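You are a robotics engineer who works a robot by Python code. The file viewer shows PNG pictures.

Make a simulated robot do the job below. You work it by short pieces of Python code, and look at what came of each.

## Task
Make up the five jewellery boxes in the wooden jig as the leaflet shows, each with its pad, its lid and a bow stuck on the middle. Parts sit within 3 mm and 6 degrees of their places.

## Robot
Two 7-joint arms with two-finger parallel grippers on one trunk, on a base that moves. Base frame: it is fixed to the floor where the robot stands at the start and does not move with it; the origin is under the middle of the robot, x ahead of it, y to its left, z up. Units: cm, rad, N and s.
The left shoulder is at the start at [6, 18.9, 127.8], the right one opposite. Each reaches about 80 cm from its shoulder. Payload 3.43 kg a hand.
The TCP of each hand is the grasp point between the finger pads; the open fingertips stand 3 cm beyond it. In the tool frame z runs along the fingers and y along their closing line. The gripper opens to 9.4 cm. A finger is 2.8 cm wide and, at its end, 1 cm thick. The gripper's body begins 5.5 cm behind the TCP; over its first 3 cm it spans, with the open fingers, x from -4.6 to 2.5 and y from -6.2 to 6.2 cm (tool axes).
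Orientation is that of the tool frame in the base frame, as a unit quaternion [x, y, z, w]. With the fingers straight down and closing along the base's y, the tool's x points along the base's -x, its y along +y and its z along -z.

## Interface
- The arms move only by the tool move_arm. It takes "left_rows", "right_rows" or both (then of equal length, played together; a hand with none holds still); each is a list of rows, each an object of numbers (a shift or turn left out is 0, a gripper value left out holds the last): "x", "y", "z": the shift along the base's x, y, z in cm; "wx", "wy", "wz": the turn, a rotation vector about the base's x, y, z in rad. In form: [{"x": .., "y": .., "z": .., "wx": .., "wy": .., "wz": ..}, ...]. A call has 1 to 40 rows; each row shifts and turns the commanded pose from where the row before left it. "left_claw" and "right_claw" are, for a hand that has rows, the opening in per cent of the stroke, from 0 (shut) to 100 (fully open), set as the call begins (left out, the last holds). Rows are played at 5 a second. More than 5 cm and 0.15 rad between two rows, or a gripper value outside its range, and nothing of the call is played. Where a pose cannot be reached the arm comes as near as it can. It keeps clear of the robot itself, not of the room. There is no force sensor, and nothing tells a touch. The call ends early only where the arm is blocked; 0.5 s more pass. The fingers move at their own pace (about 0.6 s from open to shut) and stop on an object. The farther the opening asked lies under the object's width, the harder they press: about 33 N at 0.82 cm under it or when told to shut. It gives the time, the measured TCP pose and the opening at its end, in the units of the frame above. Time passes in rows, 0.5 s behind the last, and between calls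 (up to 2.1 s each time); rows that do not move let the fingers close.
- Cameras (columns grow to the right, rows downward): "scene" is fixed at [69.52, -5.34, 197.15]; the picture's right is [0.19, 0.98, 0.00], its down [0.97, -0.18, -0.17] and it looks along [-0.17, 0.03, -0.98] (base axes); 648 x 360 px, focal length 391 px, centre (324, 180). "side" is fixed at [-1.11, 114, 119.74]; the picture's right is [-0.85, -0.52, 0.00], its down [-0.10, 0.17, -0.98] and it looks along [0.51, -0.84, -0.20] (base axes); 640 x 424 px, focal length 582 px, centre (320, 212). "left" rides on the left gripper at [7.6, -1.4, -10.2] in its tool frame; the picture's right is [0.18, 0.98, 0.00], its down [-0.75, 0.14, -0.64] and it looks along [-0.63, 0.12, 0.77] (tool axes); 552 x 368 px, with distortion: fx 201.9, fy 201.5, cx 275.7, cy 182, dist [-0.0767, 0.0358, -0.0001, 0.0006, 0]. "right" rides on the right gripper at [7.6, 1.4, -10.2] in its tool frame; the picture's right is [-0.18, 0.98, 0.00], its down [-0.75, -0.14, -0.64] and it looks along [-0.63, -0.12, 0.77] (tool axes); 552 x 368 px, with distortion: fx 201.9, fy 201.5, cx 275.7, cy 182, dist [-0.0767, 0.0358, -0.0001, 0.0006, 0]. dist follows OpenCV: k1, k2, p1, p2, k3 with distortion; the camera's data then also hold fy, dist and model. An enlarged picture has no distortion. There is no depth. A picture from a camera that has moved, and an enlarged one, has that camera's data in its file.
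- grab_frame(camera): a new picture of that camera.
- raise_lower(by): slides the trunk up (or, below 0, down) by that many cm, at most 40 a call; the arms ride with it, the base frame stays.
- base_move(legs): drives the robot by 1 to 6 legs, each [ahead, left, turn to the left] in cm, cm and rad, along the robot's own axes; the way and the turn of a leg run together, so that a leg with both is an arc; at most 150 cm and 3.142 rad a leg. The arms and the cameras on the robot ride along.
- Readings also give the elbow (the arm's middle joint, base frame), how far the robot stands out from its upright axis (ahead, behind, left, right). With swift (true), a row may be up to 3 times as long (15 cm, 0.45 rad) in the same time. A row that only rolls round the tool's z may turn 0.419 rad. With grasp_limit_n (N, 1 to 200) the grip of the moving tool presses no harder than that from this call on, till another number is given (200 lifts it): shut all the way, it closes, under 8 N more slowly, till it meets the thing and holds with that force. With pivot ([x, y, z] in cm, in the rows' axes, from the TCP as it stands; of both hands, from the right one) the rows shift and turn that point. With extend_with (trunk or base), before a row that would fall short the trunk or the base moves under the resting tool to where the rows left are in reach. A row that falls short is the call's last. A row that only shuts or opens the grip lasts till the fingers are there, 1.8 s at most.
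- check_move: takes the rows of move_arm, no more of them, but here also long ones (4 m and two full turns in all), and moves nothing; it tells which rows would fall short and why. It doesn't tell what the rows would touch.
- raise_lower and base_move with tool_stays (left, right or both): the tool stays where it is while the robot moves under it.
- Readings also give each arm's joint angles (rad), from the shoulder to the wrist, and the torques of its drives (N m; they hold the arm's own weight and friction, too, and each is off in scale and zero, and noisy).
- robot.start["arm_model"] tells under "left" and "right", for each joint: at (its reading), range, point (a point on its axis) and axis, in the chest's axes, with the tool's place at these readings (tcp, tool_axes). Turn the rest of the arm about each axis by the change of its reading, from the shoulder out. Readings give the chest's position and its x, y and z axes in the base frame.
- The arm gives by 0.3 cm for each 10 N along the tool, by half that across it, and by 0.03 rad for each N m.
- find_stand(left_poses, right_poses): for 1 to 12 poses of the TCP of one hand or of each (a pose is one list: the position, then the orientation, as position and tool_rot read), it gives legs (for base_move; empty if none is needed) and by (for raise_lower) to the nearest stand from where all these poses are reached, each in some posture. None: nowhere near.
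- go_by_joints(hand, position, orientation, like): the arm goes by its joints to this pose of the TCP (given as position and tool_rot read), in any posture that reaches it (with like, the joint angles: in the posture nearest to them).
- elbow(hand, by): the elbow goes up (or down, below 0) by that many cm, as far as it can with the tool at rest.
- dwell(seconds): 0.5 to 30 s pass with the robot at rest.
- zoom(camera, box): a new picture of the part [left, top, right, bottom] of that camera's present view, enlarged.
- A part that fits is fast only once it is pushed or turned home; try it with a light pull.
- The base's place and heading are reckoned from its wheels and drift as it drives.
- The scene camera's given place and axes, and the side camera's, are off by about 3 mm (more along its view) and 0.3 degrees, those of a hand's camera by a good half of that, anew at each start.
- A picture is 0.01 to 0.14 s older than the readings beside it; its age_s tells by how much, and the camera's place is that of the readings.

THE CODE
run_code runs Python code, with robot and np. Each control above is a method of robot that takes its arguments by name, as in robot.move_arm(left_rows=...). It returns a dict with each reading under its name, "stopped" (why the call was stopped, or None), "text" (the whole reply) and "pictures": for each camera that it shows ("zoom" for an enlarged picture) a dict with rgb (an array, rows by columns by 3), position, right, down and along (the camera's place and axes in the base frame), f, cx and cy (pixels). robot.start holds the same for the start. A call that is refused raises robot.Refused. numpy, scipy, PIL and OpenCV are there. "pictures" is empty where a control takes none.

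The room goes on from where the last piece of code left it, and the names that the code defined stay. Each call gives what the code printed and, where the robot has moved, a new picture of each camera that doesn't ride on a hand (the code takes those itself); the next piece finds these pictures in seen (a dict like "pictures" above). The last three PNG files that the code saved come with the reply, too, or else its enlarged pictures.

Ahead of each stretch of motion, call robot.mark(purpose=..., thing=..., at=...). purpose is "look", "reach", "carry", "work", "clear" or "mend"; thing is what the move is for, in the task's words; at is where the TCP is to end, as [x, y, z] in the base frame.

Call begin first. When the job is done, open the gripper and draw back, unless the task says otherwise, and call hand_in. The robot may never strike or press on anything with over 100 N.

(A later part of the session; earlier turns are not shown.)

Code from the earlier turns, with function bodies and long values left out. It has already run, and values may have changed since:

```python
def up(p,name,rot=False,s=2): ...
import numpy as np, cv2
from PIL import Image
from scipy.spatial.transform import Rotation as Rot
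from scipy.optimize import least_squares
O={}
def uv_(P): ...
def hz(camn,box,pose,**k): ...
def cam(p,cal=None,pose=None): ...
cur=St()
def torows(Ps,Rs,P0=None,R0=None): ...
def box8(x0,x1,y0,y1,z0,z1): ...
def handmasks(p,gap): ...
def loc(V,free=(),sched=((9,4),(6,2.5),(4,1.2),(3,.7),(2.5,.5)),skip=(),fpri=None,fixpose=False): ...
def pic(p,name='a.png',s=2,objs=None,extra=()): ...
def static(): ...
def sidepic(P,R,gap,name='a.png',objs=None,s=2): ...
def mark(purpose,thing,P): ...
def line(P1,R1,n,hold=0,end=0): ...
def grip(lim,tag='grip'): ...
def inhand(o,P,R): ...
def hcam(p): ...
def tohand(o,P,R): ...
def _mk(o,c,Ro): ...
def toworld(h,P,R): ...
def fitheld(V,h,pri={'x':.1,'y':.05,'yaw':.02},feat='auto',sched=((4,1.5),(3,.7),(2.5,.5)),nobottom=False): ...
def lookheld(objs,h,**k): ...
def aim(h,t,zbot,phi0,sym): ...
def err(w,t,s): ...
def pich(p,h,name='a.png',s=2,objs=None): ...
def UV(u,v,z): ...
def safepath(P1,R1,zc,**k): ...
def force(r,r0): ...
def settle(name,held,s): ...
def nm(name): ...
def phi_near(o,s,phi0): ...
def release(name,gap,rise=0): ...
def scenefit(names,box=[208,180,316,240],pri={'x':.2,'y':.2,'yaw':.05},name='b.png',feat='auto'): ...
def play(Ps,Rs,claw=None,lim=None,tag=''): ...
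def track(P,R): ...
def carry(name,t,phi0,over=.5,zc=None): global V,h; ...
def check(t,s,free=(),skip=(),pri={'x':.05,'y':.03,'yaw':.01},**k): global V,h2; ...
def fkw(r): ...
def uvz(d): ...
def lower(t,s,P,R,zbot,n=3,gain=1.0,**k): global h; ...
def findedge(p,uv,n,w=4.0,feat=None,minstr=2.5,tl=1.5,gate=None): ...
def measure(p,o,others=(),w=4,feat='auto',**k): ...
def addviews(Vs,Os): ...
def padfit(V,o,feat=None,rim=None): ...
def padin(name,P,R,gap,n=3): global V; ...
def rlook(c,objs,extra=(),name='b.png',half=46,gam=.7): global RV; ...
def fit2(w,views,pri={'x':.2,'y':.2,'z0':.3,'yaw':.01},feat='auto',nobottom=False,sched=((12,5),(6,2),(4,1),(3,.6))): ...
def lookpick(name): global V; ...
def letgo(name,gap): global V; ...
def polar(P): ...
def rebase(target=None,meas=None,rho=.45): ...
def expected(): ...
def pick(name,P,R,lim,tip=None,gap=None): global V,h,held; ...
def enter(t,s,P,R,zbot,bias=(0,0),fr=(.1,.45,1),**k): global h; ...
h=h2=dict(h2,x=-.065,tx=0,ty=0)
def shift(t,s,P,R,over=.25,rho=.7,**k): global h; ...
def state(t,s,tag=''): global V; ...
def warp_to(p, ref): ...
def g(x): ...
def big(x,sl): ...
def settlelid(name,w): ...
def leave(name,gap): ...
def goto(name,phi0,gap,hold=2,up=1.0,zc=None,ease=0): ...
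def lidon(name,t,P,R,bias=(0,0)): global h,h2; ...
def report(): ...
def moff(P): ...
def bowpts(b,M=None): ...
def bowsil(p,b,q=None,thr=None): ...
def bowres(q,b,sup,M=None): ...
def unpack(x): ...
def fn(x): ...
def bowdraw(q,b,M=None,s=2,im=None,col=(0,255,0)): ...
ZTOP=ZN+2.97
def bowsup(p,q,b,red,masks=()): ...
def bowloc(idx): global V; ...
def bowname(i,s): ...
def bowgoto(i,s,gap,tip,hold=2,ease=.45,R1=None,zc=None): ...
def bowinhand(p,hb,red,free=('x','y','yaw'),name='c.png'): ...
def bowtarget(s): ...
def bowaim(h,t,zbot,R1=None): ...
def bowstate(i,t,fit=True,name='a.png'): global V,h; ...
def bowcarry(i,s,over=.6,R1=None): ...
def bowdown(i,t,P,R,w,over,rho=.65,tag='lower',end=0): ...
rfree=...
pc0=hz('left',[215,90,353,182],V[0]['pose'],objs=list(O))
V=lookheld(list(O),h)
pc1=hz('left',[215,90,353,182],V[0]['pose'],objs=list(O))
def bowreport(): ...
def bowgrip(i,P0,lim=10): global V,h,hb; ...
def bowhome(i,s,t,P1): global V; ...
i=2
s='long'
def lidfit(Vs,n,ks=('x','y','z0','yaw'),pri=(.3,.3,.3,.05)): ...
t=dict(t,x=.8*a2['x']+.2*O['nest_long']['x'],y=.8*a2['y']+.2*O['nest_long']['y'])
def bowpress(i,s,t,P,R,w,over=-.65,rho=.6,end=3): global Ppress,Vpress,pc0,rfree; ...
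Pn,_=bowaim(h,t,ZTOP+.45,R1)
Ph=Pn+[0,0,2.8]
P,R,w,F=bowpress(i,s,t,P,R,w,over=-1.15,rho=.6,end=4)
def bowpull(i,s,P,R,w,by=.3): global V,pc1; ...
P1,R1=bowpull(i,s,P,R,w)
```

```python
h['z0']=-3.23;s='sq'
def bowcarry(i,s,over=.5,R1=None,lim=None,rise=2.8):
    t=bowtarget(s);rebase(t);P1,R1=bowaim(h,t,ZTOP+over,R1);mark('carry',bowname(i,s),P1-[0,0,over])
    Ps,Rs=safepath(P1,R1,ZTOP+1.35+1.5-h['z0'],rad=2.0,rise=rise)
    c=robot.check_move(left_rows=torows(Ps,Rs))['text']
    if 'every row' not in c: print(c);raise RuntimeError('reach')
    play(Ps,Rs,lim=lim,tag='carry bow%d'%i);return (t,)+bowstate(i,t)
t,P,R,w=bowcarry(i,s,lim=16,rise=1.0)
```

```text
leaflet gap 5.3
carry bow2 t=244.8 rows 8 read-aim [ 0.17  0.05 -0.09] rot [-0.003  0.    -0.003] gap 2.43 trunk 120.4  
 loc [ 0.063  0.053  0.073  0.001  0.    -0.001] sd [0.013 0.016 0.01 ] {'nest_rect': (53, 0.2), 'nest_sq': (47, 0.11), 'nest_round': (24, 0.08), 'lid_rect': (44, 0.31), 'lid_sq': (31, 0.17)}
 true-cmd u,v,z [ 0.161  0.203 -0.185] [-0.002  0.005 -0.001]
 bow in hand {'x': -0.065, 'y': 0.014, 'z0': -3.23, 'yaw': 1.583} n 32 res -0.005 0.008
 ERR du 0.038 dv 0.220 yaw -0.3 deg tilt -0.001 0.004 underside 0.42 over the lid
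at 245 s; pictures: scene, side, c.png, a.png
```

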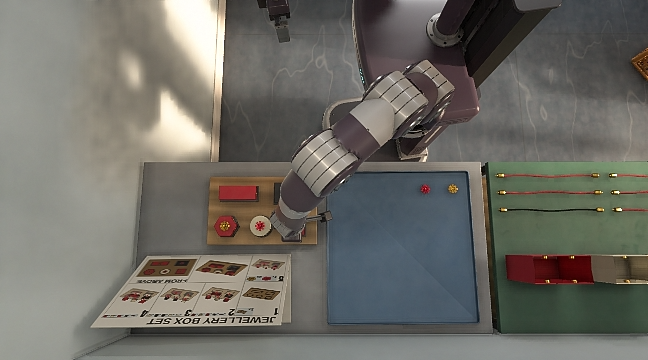

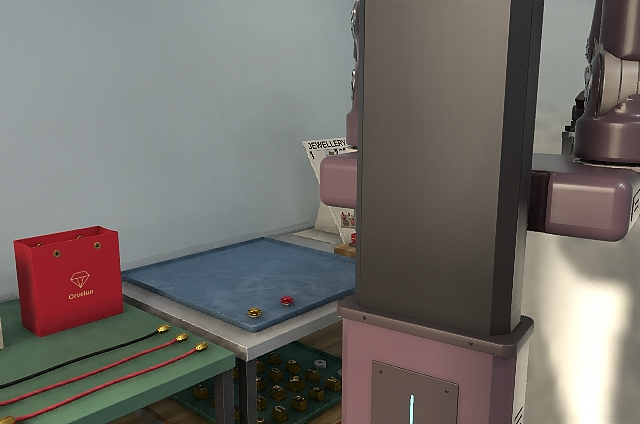

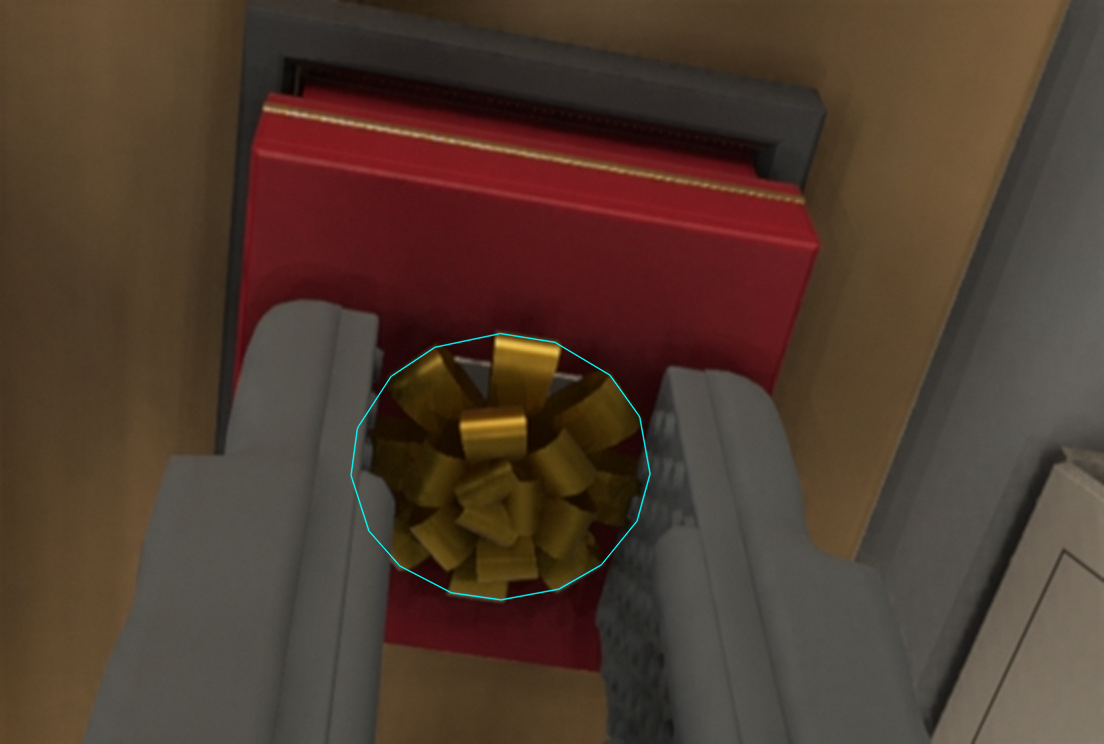

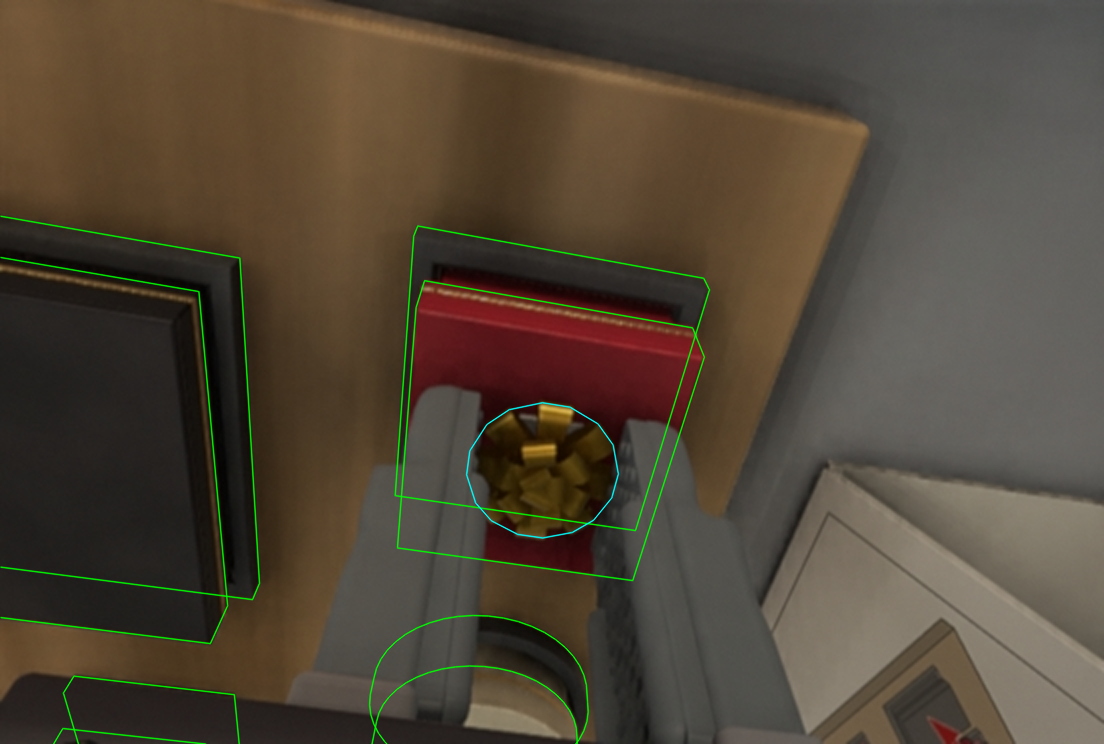

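```python
scenefit(['lid_long'])
l,n=O['lid_sq'],O['nest_sq'];t.update(x=.75*l['x']+.25*n['x'],y=.75*l['y']+.25*n['y'])
bowdown(i,t,P,R,w,.2,rho=.6);P,R,w=bowstate(i,t)
if np.hypot(w['x']-t['x'],w['y']-t['y'])<.15:
    P,R,w,F=bowpress(i,s,t,P,R,w,over=-.55,rho=.8,end=2)
    if F[2]<-5: P1,R1=bowpull(i,s,P,R,w,by=.3)
```

```text
lid_long off nest u,v [-0.013 -0.139] yaw 0.11 res 0.06 n 26
lower t=245.6 rows 2 read-aim [ 0.08 -0.07 -0.02] rot [ 0.001  0.002 -0.002] gap 2.43 trunk 120.4  
 loc [-0.054  0.078  0.092  0.     0.    -0.001] sd [0.013 0.017 0.01 ] {'nest_rect': (53, 0.19), 'nest_sq': (46, 0.13), 'nest_round': (24, 0.09), 'lid_rect': (43, 0.31), 'lid_sq': (32, 0.11)}
 true-cmd u,v,z [ 0.225  0.066 -0.164] [-0.003  0.006 -0.001]
 bow in hand {'x': -0.065, 'y': 0.014, 'z0': -3.23, 'yaw': 1.584} n 32 res -0.003 0.008
 ERR du 0.077 dv -0.054 yaw -0.3 deg tilt -0.001 0.006 underside 0.22 over the lid
press t=246.8 rows 5 read-aim [-0.04  0.02  0.53] rot [-0.002 -0.005 -0.   ] gap 2.43 trunk 120.4  
 dtau [-0.84  4.82  2.58  0.56  0.13 -0.27 -0.04] push u,v,z [ -0.1  -3.2 -14.1]
 loc [-0.045  0.005  0.1    0.001  0.     0.001] sd [0.013 0.016 0.01 ] {'nest_rect': (53, 0.17), 'nest_sq': (48, 0.12), 'nest_round': (22, 0.07), 'lid_rect': (43, 0.37), 'lid_sq': (36, 0.17)}
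 true-cmd u,v,z [ 0.185 -0.006  0.327] [-0.004  0.002 -0.001]
 bow in hand {'x': -0.057, 'y': 0.011, 'z0': -3.23, 'yaw': 1.584} n 32 res -0.009 0.006
 ERR du -0.007 dv -0.056 yaw -0.3 deg tilt -0.002 0.001 underside -0.06 over the lid
pull t=247.6 rows 2 read-aim [-0.16  0.02  0.03] rot [-0.001 -0.001 -0.   ] gap 2.43 trunk 120.4  
 dtau [-0.49  0.45  0.05 -0.26 -0.03  0.11  0.  ] push u,v,z [-0.4 -1.4 -1.6]
 loc [-0.128 -0.025  0.179  0.     0.001 -0.   ] sd [0.016 0.018 0.011] {'nest_rect': (53, 0.26), 'nest_sq': (47, 0.13), 'nest_round': (24, 0.1), 'lid_rect': (44, 0.27)}
 true-cmd u,v,z [ 0.099  0.023 -0.143] [-0.004  0.006 -0.001]
risen [-0.079  0.044  0.321]
lid_sq du,dv [-0.024  0.024] {'z0': (-0.015, 0.022), 'yaw': (-0.007, 0.012)} [(11, 0.14), (5, 0.1), (10, 0.09)]
at 248 s; pictures: scene, side, c.png, a.png, b.png
```

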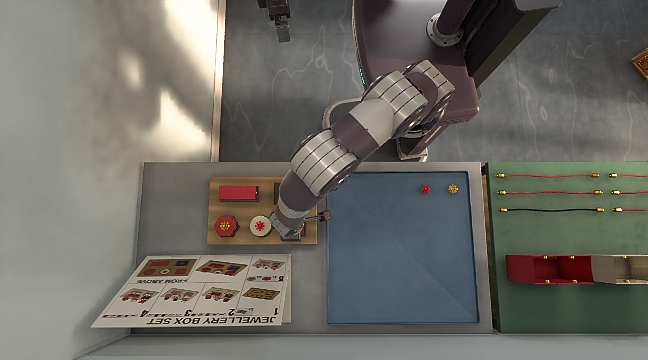

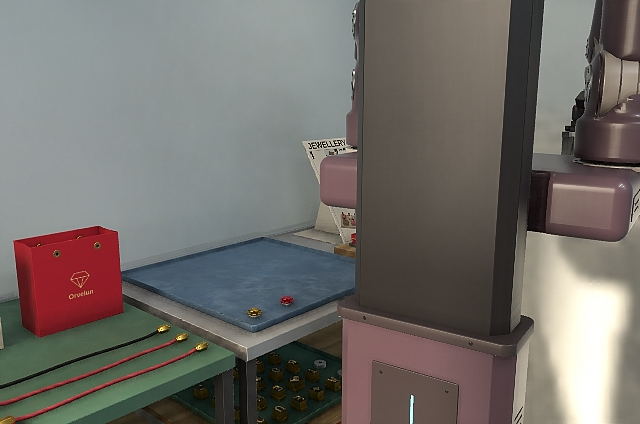

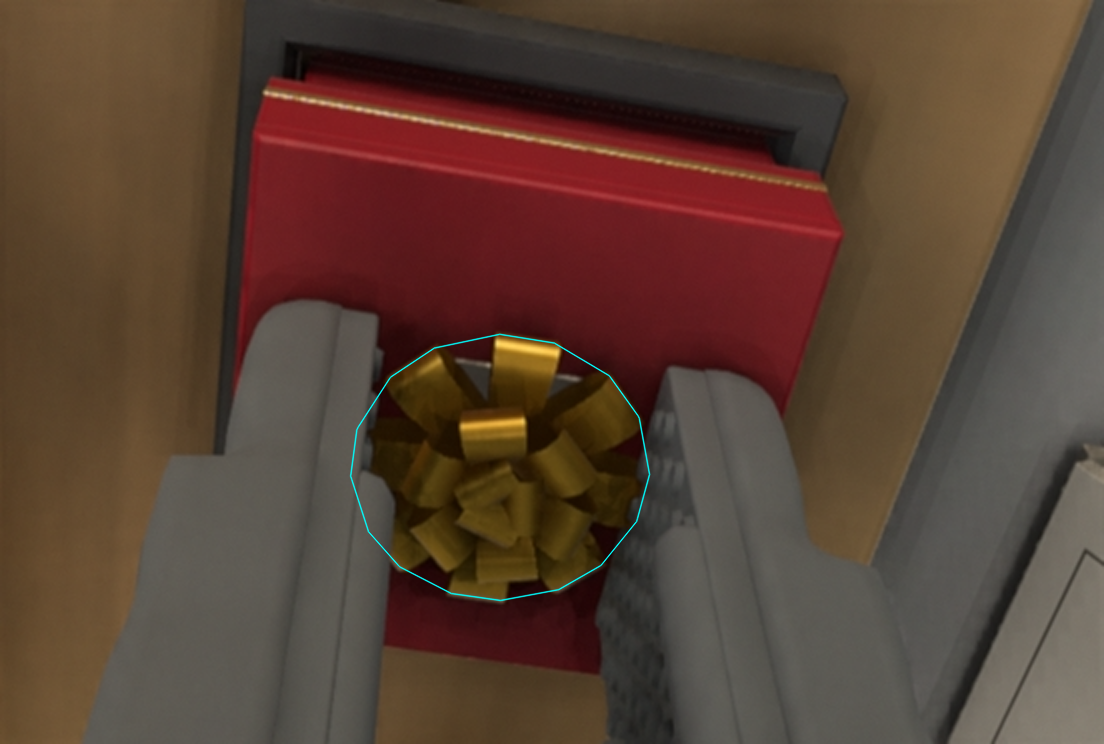

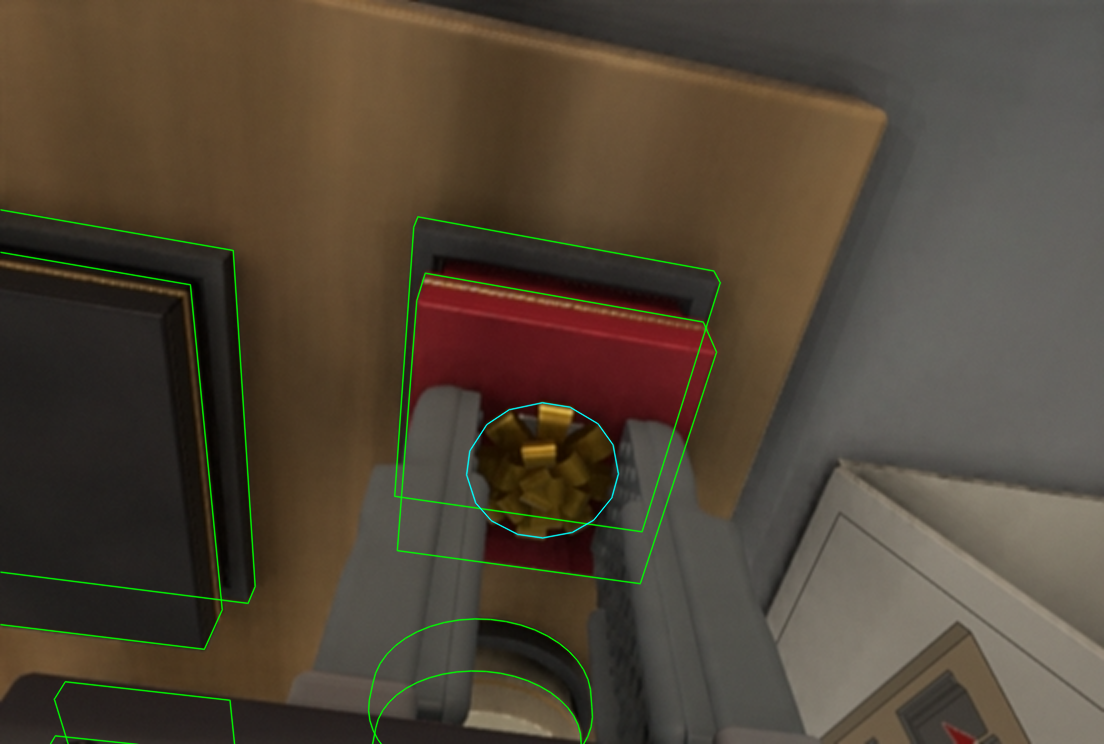

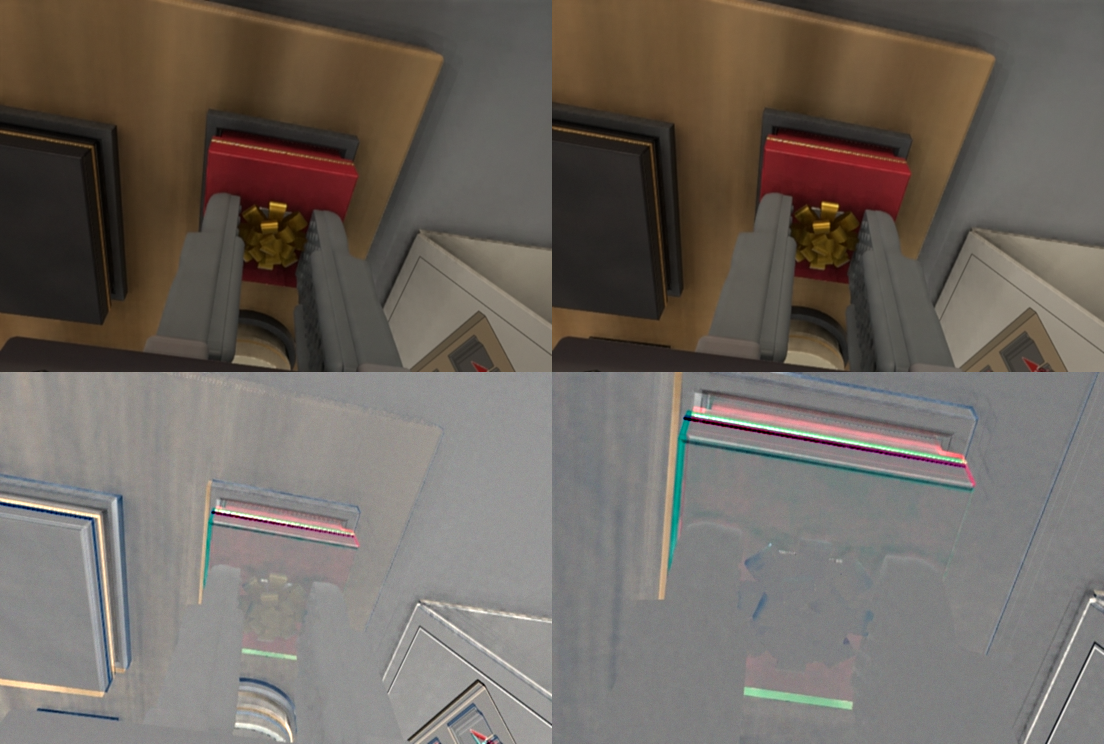

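```python
w=toworld(h,P1,R1);mark('mend',bowname(i,s),P1+[0,0,ZTOP-w['z0']]);rfree=cur.r
r=bowdown(i,t,P1,R1,w,-.42,rho=.6,tag='set down');F=force(r,rfree);P,R,w=bowstate(i,t,fit=False);Pa=P.copy()
r=play([cur.P],[cur.R],claw=3.5,tag='open');F=force(r,rfree)
V=lookheld(list(O),h);P,R=loc(V);track(P,R);print('TCP over lid before %.3f after %.3f'%(Pa[2]-ZTOP,P[2]-ZTOP))
p=hz('left',[215,90,353,182],V[0]['pose'],objs=list(O));up(p,'b.png')
```

```text
set down t=248.7 rows 4 read-aim [ 0.08 -0.17  0.27] rot [-0.003 -0.004 -0.   ] gap 2.43 trunk 120.4  
 dtau [ 0.07  3.23  2.58  1.1   0.14 -0.3  -0.11] push u,v,z [ 0.   0.1 -8.7]
 loc [0.004 0.012 0.14  0.001 0.    0.001] sd [0.012 0.016 0.01 ] {'nest_rect': (53, 0.19), 'nest_sq': (46, 0.1), 'nest_round': (24, 0.08), 'lid_rect': (43, 0.47), 'lid_sq': (41, 0.2)}
 true-cmd u,v,z [ 0.191 -0.084  0.174] [-0.004  0.003 -0.001]
 bow in hand {'x': -0.055, 'y': 0.015, 'z0': -3.23, 'yaw': 1.585} n 32 res -0.008 0.008
 ERR du 0.091 dv -0.093 yaw -0.3 deg tilt -0.002 0.003 underside -0.10 over the lid
open t=249.4 rows 1 read-aim [ 0.11 -0.27  0.13] rot [-0.002 -0.002 -0.   ] gap 3.55 trunk 120.4  
 dtau [-0.37  1.7   2.    1.1   0.02 -0.29  0.01] push u,v,z [-1.5  0.2 -4.2]
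 loc [-0.038  0.037  0.039  0.001  0.002  0.001] sd [0.013 0.015 0.009] {'nest_rect': (53, 0.16), 'nest_sq': (47, 0.16), 'nest_round': (37, 0.1), 'lid_rect': (40, 0.4), 'lid_sq': (48, 0.51)}
 true-cmd u,v,z [ 0.137 -0.073  0.047] [-0.003  0.001 -0.   ]
TCP over lid before 3.128 after 3.000
at 249 s; pictures: scene, side, c.png, a.png, b.png
```

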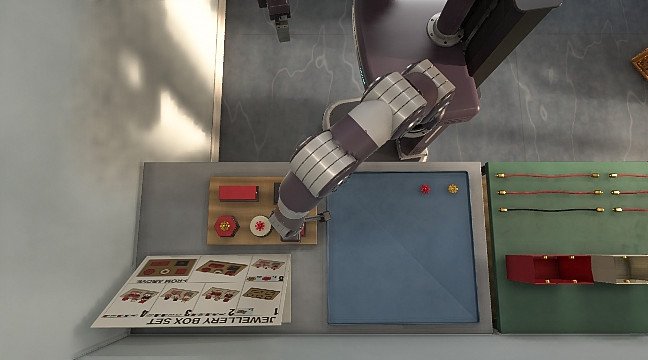

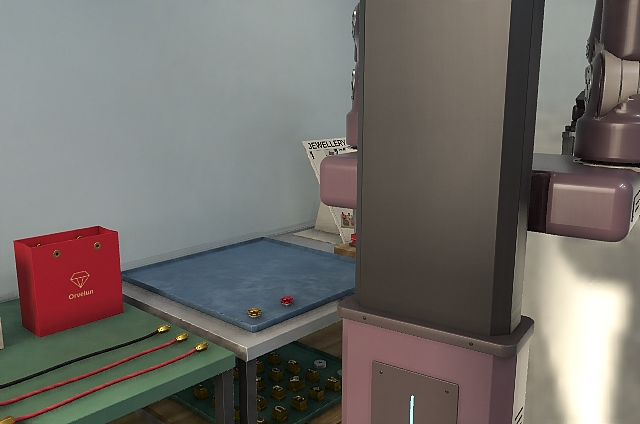

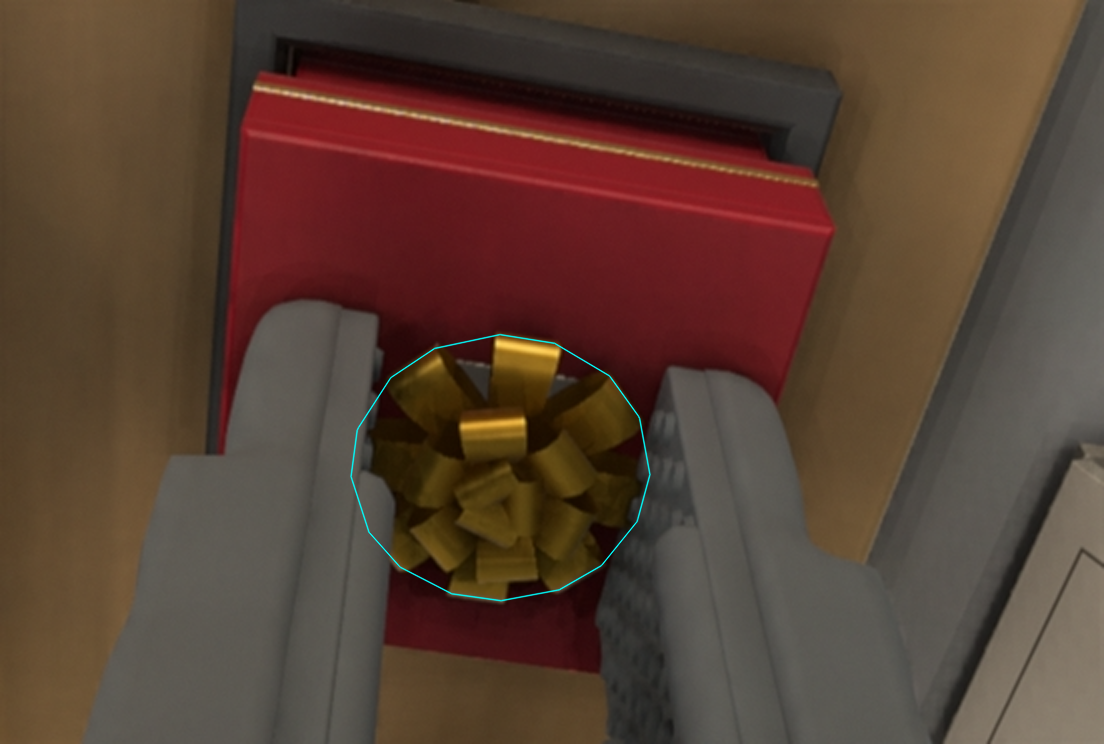

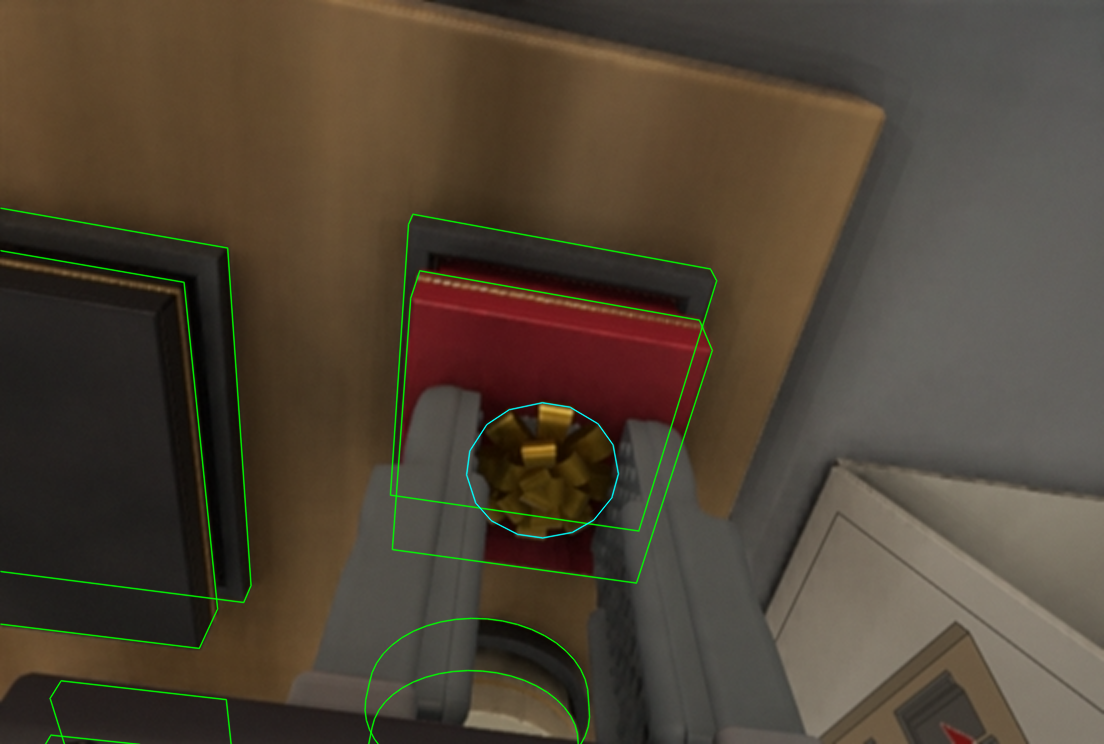

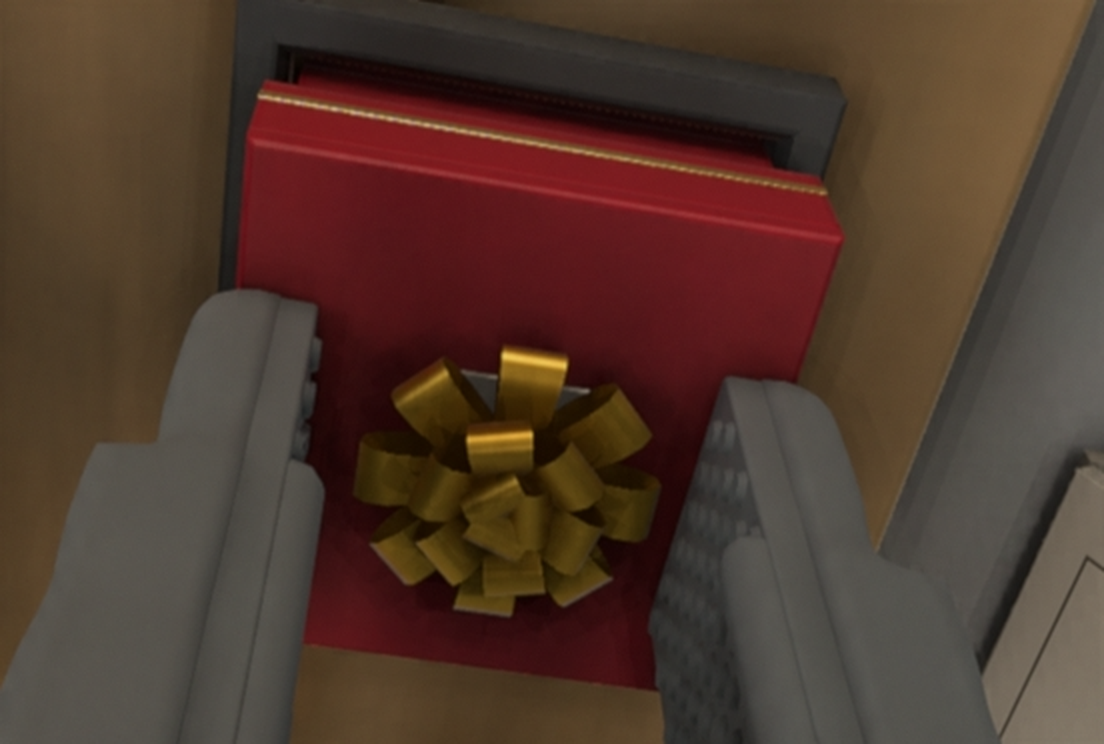

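```python
def bowonlid(p,b,red):
    b=dict(b);q=cam(p)
    for it in range(2):
        sup,ok=bowsup(p,q,b,red,p.get('masks',()));ks=('x','y','yaw');b.update(zip(ks,least_squares(lambda x:bowres(q,dict(b,**dict(zip(ks,x))),sup)[ok],[b[k] for k in ks],loss='soft_l1',f_scale=.03).x))
    return b
p['masks']=handmasks(p,3.55);b=bowonlid(p,dict(x=w['x'],y=w['y'],yaw=w['yaw'],z0=ZTOP),False);l=lidfit(V,'lid_sq')
print('bow off lid',uv_([b['x']-l['x'],b['y']-l['y']]),'lid off nest',uv_([l['x']-n['x'],l['y']-n['y']]))
rebase(meas=P,rho=0);print(cur.P,P)
Pn=np.array([b['x'],b['y'],ZTOP+3.4]);Pn[:2]=cur.P[:2]+.7*(Pn[:2]-P[:2]);mark('mend',bowname(i,s),Pn)
play([cur.P*.4+Pn*.6,Pn],[cur.R]*2,tag='up');r=grip(8);rfree=r
V=lookheld(list(O),h);P,R=loc(V);track(P,R);h['z0']=ZTOP-P[2];print(h['z0'])
pc0=hz('left',[215,90,353,182],V[0]['pose'],objs=list(O));Vpress=V;pc0['masks']=handmasks(pc0,r['left_finger_gap'])
hb=bowinhand(pc0,h,False);h.update({k:hb[k] for k in ('x','y','yaw')});w=toworld(h,P,R);Ppress=(P.copy(),R)
rebase(meas=P,rho=1)
r=play([cur.P+[0,0,.3]],[cur.R],tag='pull')
V=lookheld(list(O),h);P1,R1=loc(V,skip=['lid_'+s]);track(P1,R1);print('risen',np.round(P1-P,3));lidfit(V,'lid_'+s)
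def diffpic():
    global pc1
    pc1=hz('left',[215,90,353,182],V[0]['pose'],objs=list(O))
    a,b=Vpress[0]['rgb'],V[0]['rgb'];df=np.clip(128+2*(b.astype(int)-a.astype(int)),0,255).astype(np.uint8)
    a2_,b2_=pc0['rgb'],pc1['rgb'];df2=np.clip(128+2*(b2_.astype(int)-a2_.astype(int)),0,255).astype(np.uint8)
    Image.fromarray(np.vstack([np.hstack([a,b]),np.hstack([df,df2])])).save('b.png')
diffpic()
```

```text
lid_sq du,dv [0.016 0.024] {'z0': (-0.012, 0.022), 'yaw': (0.001, 0.005)} [(19, 0.07), (13, 0.08), (17, 0.09)]
bow off lid [ 0.086 -0.067] lid off nest [ 0.017 -0.121]
[ 61.747 -12.319  87.89 ] [ 61.75  -12.385  88.047]
up t=250.2 rows 2 read-aim [ 0.08 -0.12 -0.23] rot [-0.003  0.    -0.001] gap 3.46 trunk 120.4  
grip t=251.2 rows 1 read-aim [ 0.05 -0.09 -0.25] rot [ 0.003  0.003 -0.004] gap 2.51 trunk 120.4  
 loc [0.025 0.034 0.049 0.001 0.    0.001] sd [0.012 0.016 0.01 ] {'nest_rect': (53, 0.18), 'nest_sq': (46, 0.16), 'nest_round': (26, 0.07), 'lid_rect': (43, 0.34), 'lid_sq': (39, 0.13)}
 true-cmd u,v,z [ 0.134 -0.065 -0.289] [ 0.     0.006 -0.   ]
-3.221478314626296
 bow in hand {'x': 0.002, 'y': 0.027, 'z0': -3.221, 'yaw': 1.578} n 37 res 0.004 0.010
pull t=251.7 rows 1 read-aim [0.04 0.02 0.1 ] rot [ 0.003  0.002 -0.004] gap 2.51 trunk 120.4  
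 loc [ 0.049 -0.005  0.13   0.     0.     0.001] sd [0.017 0.018 0.012] {'nest_rect': (53, 0.22), 'nest_sq': (46, 0.12), 'nest_round': (26, 0.14), 'lid_rect': (44, 0.33)}
 true-cmd u,v,z [ 0.125 -0.127 -0.21 ] [-0.001  0.008 -0.001]
risen [-0.02  -0.059  0.378]
lid_sq du,dv [0.008 0.015] {'z0': (-0.006, 0.025), 'yaw': (-0.001, 0.008)} [(12, 0.09), (7, 0.15), (11, 0.11)]
at 252 s; pictures: scene, side, c.png, b.png
```

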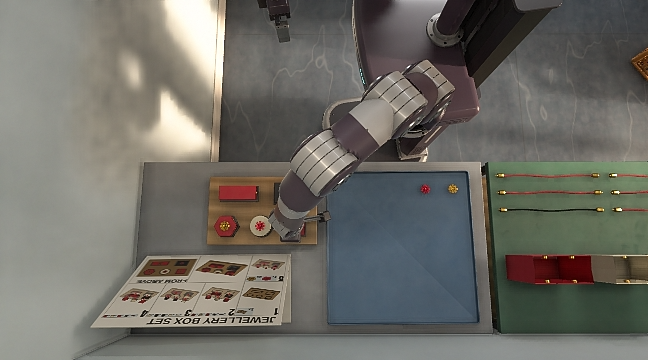

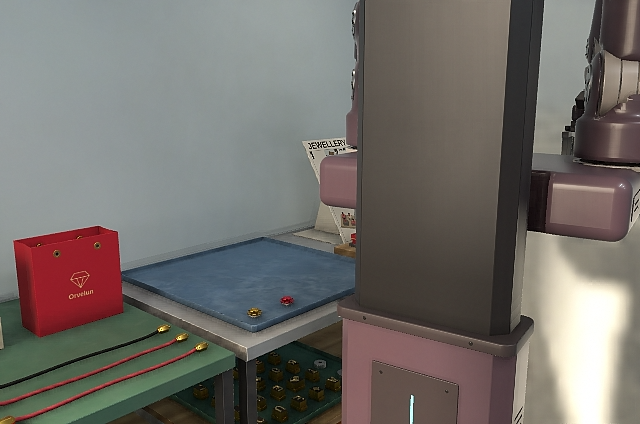

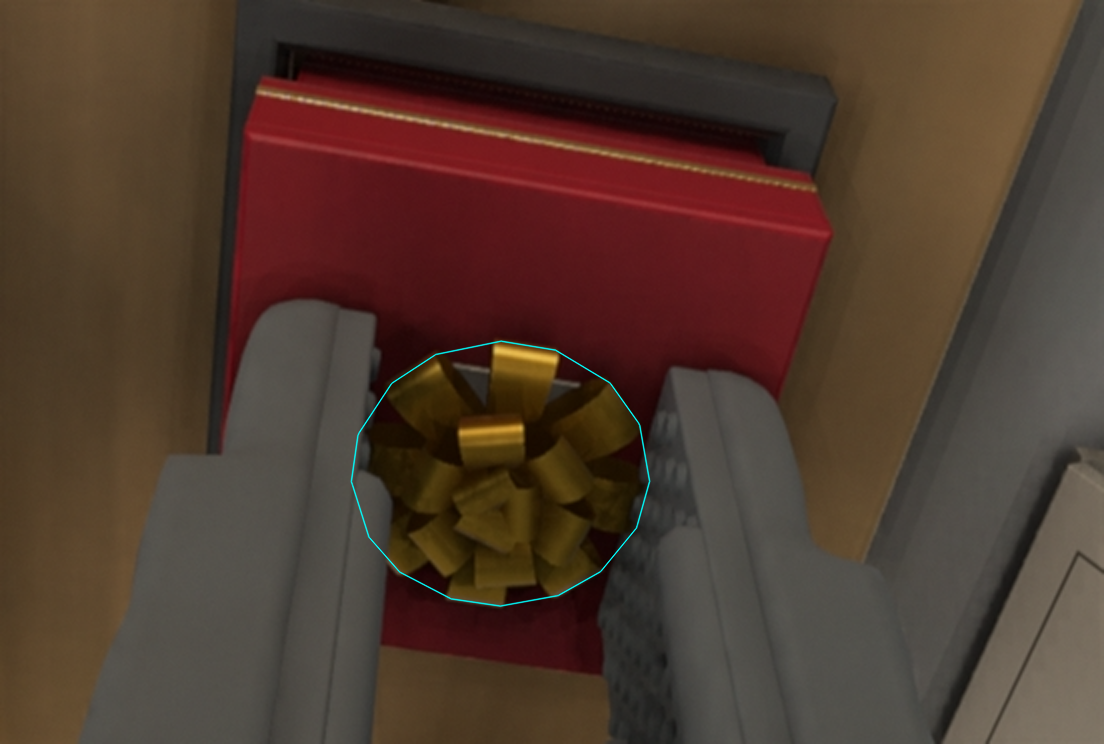

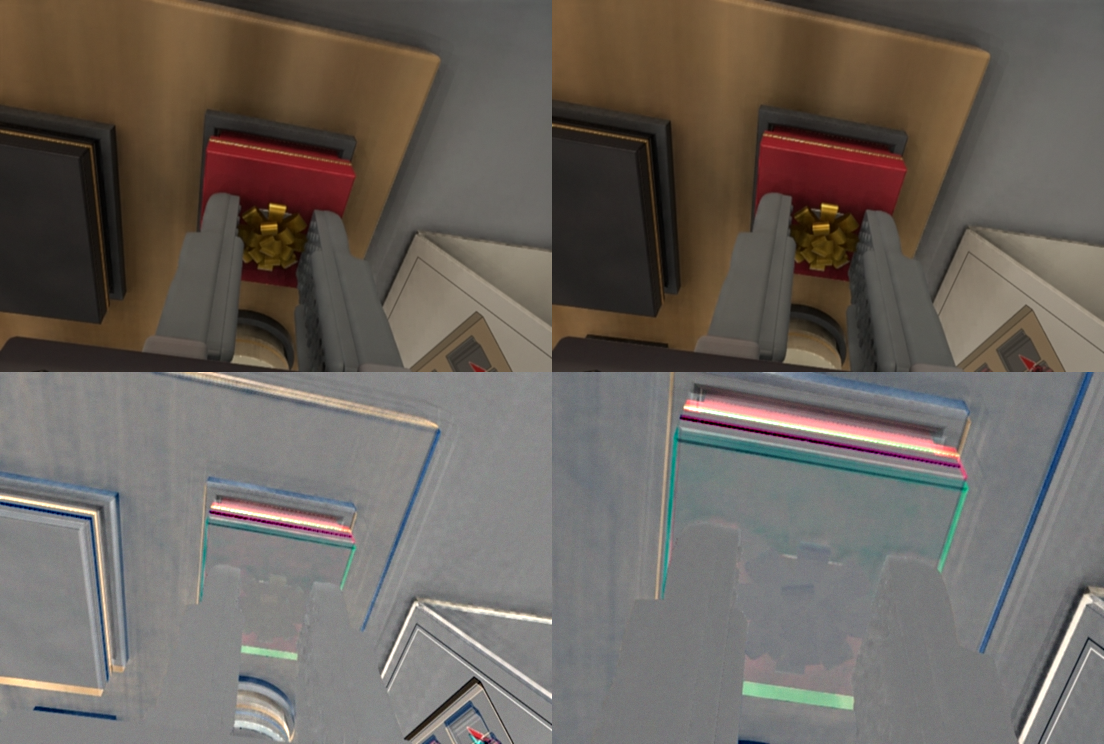

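```python
w=toworld(h,P1,R1);rebase(meas=P1,rho=.4);cur.P[2]=P1[2];cur.R=R1
l=lidfit(V,'lid_sq');t.update(x=.7*l['x']+.3*n['x'],y=.7*l['y']+.3*n['y'])
Rl=Rot.from_rotvec([-w['tx']*.5,-w['ty']*.5,0])*R1
Pn,_=bowaim(h,t,ZTOP+.33,Rl);Ph=Pn+[0,0,2.8];mark('mend',bowname(i,s),Pn)
play([cur.P+[0,0,.9],Ph-[0,0,.5],Ph,Ph-[0,0,.6],Pn+[0,0,.7],Pn],[R1]+[Rl]*5,lim=10,tag='lift clear');P,R,w=bowstate(i,t)
```

```text
lid_sq du,dv [0.008 0.015] {'z0': (-0.006, 0.025), 'yaw': (-0.001, 0.008)} [(12, 0.09), (7, 0.15), (11, 0.11)]
lift clear t=253.3 rows 6 read-aim [ 0.24 -0.06 -0.04] rot [-0.    -0.005 -0.002] gap 2.50 trunk 120.4  
 loc [-0.049 -0.005  0.008  0.001  0.001 -0.   ] sd [0.012 0.016 0.01 ] {'nest_rect': (53, 0.16), 'nest_sq': (46, 0.11), 'nest_round': (31, 0.08), 'lid_rect': (43, 0.31), 'lid_sq': (39, 0.17)}
 true-cmd u,v,z [ 0.277 -0.025 -0.287] [-0.     0.002  0.   ]
 bow in hand {'x': 0.002, 'y': 0.029, 'z0': -3.221, 'yaw': 1.576} n 37 res 0.004 0.012
 ERR du 0.171 dv 0.034 yaw -0.7 deg tilt 0.001 -0.003 underside 0.25 over the lid
at 253 s; pictures: scene, side, c.png, a.png
```

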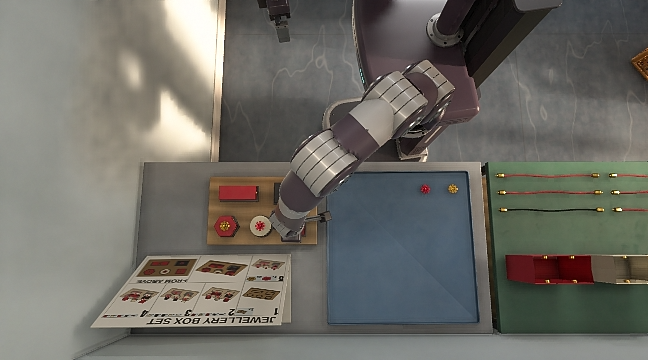

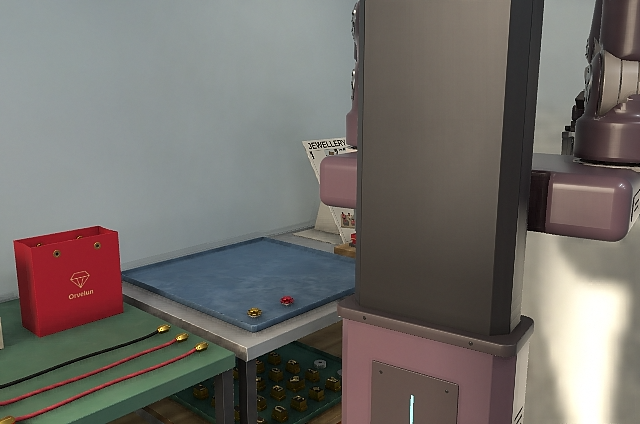

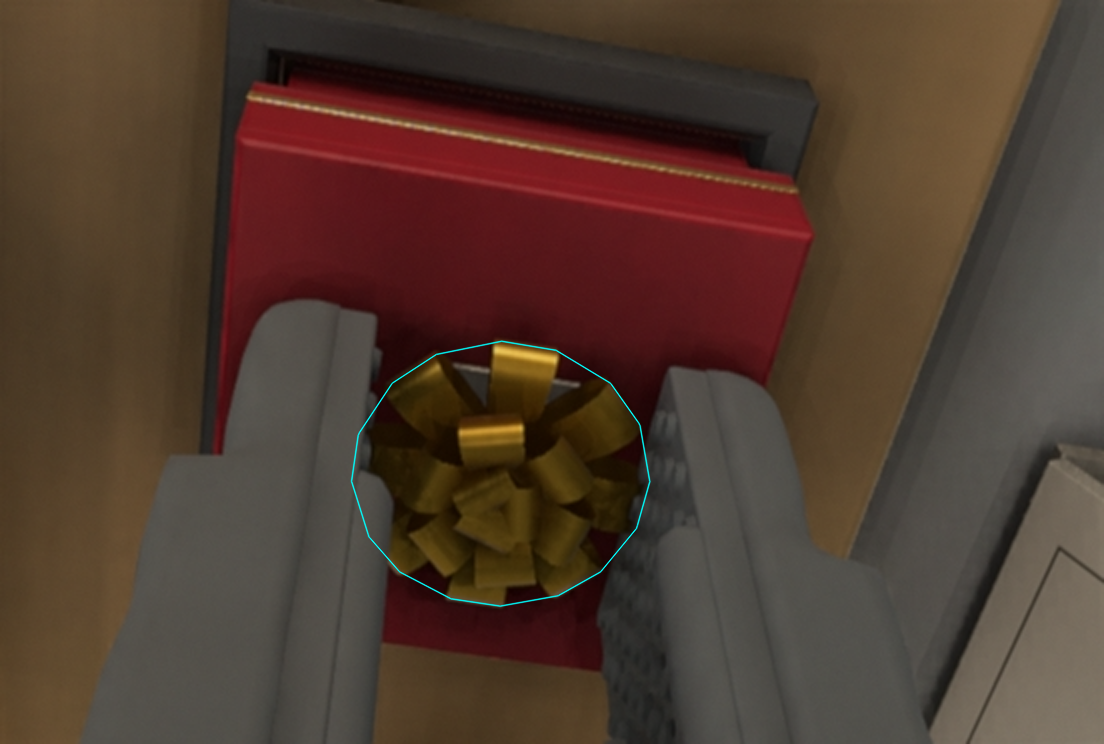

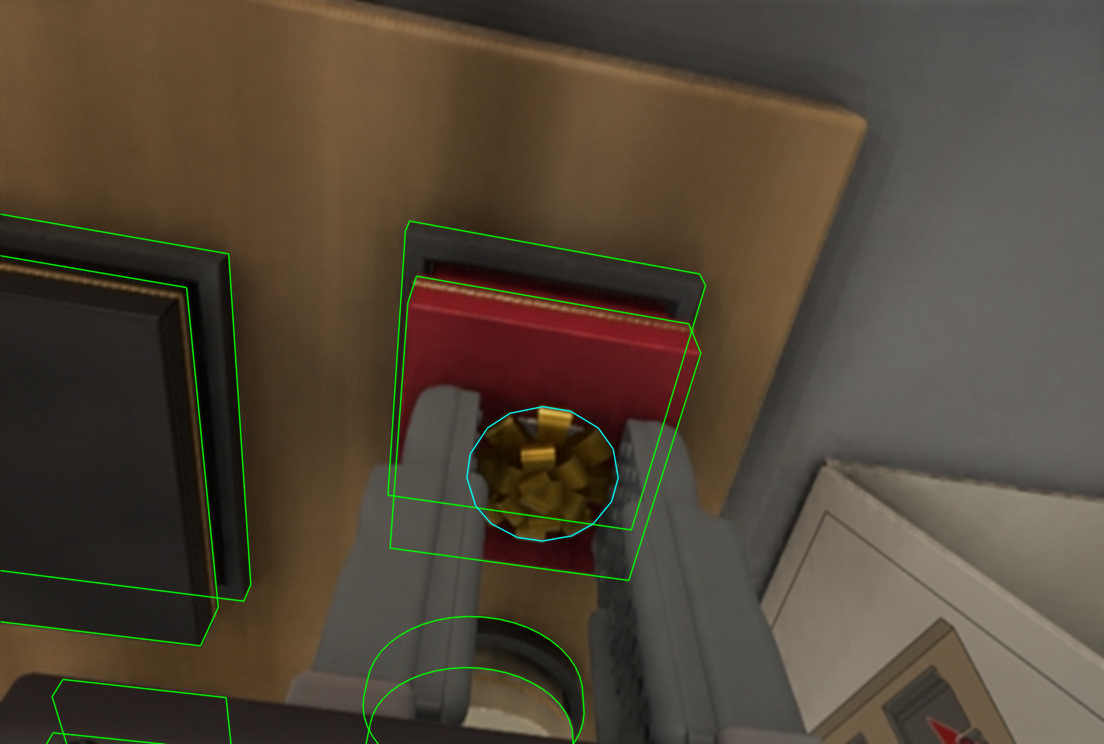

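```python
rfree=cur.r;mark('work',bowname(i,s),P+[0,0,ZTOP-w['z0']])
Pn=P+[t['x']-w['x'],t['y']-w['y'],ZTOP-w['z0']];rebase(meas=P,rho=.7);cur.P[2]=P[2];cur.R=R
Ps=[Pn+[0,0,.2],Pn+[0,0,.1],Pn+[0,0,-.12],Pn+[0,0,-.33],Pn+[0,0,-.33],Pn+[0,0,-.33]]
r=play(Ps,[R]*6,tag='press');F=force(r,rfree);P,R,w=bowstate(i,t,fit=False)
pc0=hz('left',[215,90,353,182],V[0]['pose'],objs=list(O));Ppress=(P.copy(),R);Vpress=V
P1,R1=bowpull(i,s,P,R,w,by=.25)
```

```text
press t=254.6 rows 6 read-aim [ 0.04 -0.07  0.18] rot [-0.002 -0.    -0.004] gap 2.50 trunk 120.4  
 dtau [-0.18  2.39  1.04  0.27  0.13  0.02 -0.05] push u,v,z [ 0.4 -1.2 -6.7]
 loc [-0.045 -0.079  0.046  0.001  0.001  0.   ] sd [0.013 0.016 0.01 ] {'nest_rect': (53, 0.21), 'nest_sq': (53, 0.21), 'nest_round': (27, 0.1), 'lid_rect': (43, 0.29), 'lid_sq': (34, 0.19)}
 true-cmd u,v,z [ 0.217 -0.093 -0.019] [-0.002  0.002 -0.   ]
 bow in hand {'x': 0.005, 'y': 0.028, 'z0': -3.221, 'yaw': 1.579} n 37 res -0.001 0.012
 ERR du -0.012 dv -0.077 yaw -0.7 deg tilt -0.001 -0.003 underside -0.06 over the lid
pull t=255.3 rows 2 read-aim [ 0.02 -0.09  0.04] rot [-0.003  0.002 -0.004] gap 2.50 trunk 120.4  
 dtau [ 0.06  0.24 -0.36 -0.1  -0.01  0.16  0.02] push u,v,z [ 0.4 -0.2 -0.4]
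 loc [-0.033  0.008  0.179  0.     0.     0.   ] sd [0.016 0.018 0.011] {'nest_rect': (52, 0.24), 'nest_sq': (53, 0.12), 'nest_round': (27, 0.09), 'lid_rect': (44, 0.36)}
 true-cmd u,v,z [ 0.21  -0.164 -0.236] [-0.002  0.003 -0.   ]
risen [-0.02  -0.068  0.301]
lid_sq du,dv [-0.006  0.052] {'z0': (0.017, 0.024), 'yaw': (-0.005, 0.009)} [(11, 0.08), (6, 0.11), (11, 0.1)]
at 255 s; pictures: scene, side, c.png, a.png, b.png
```

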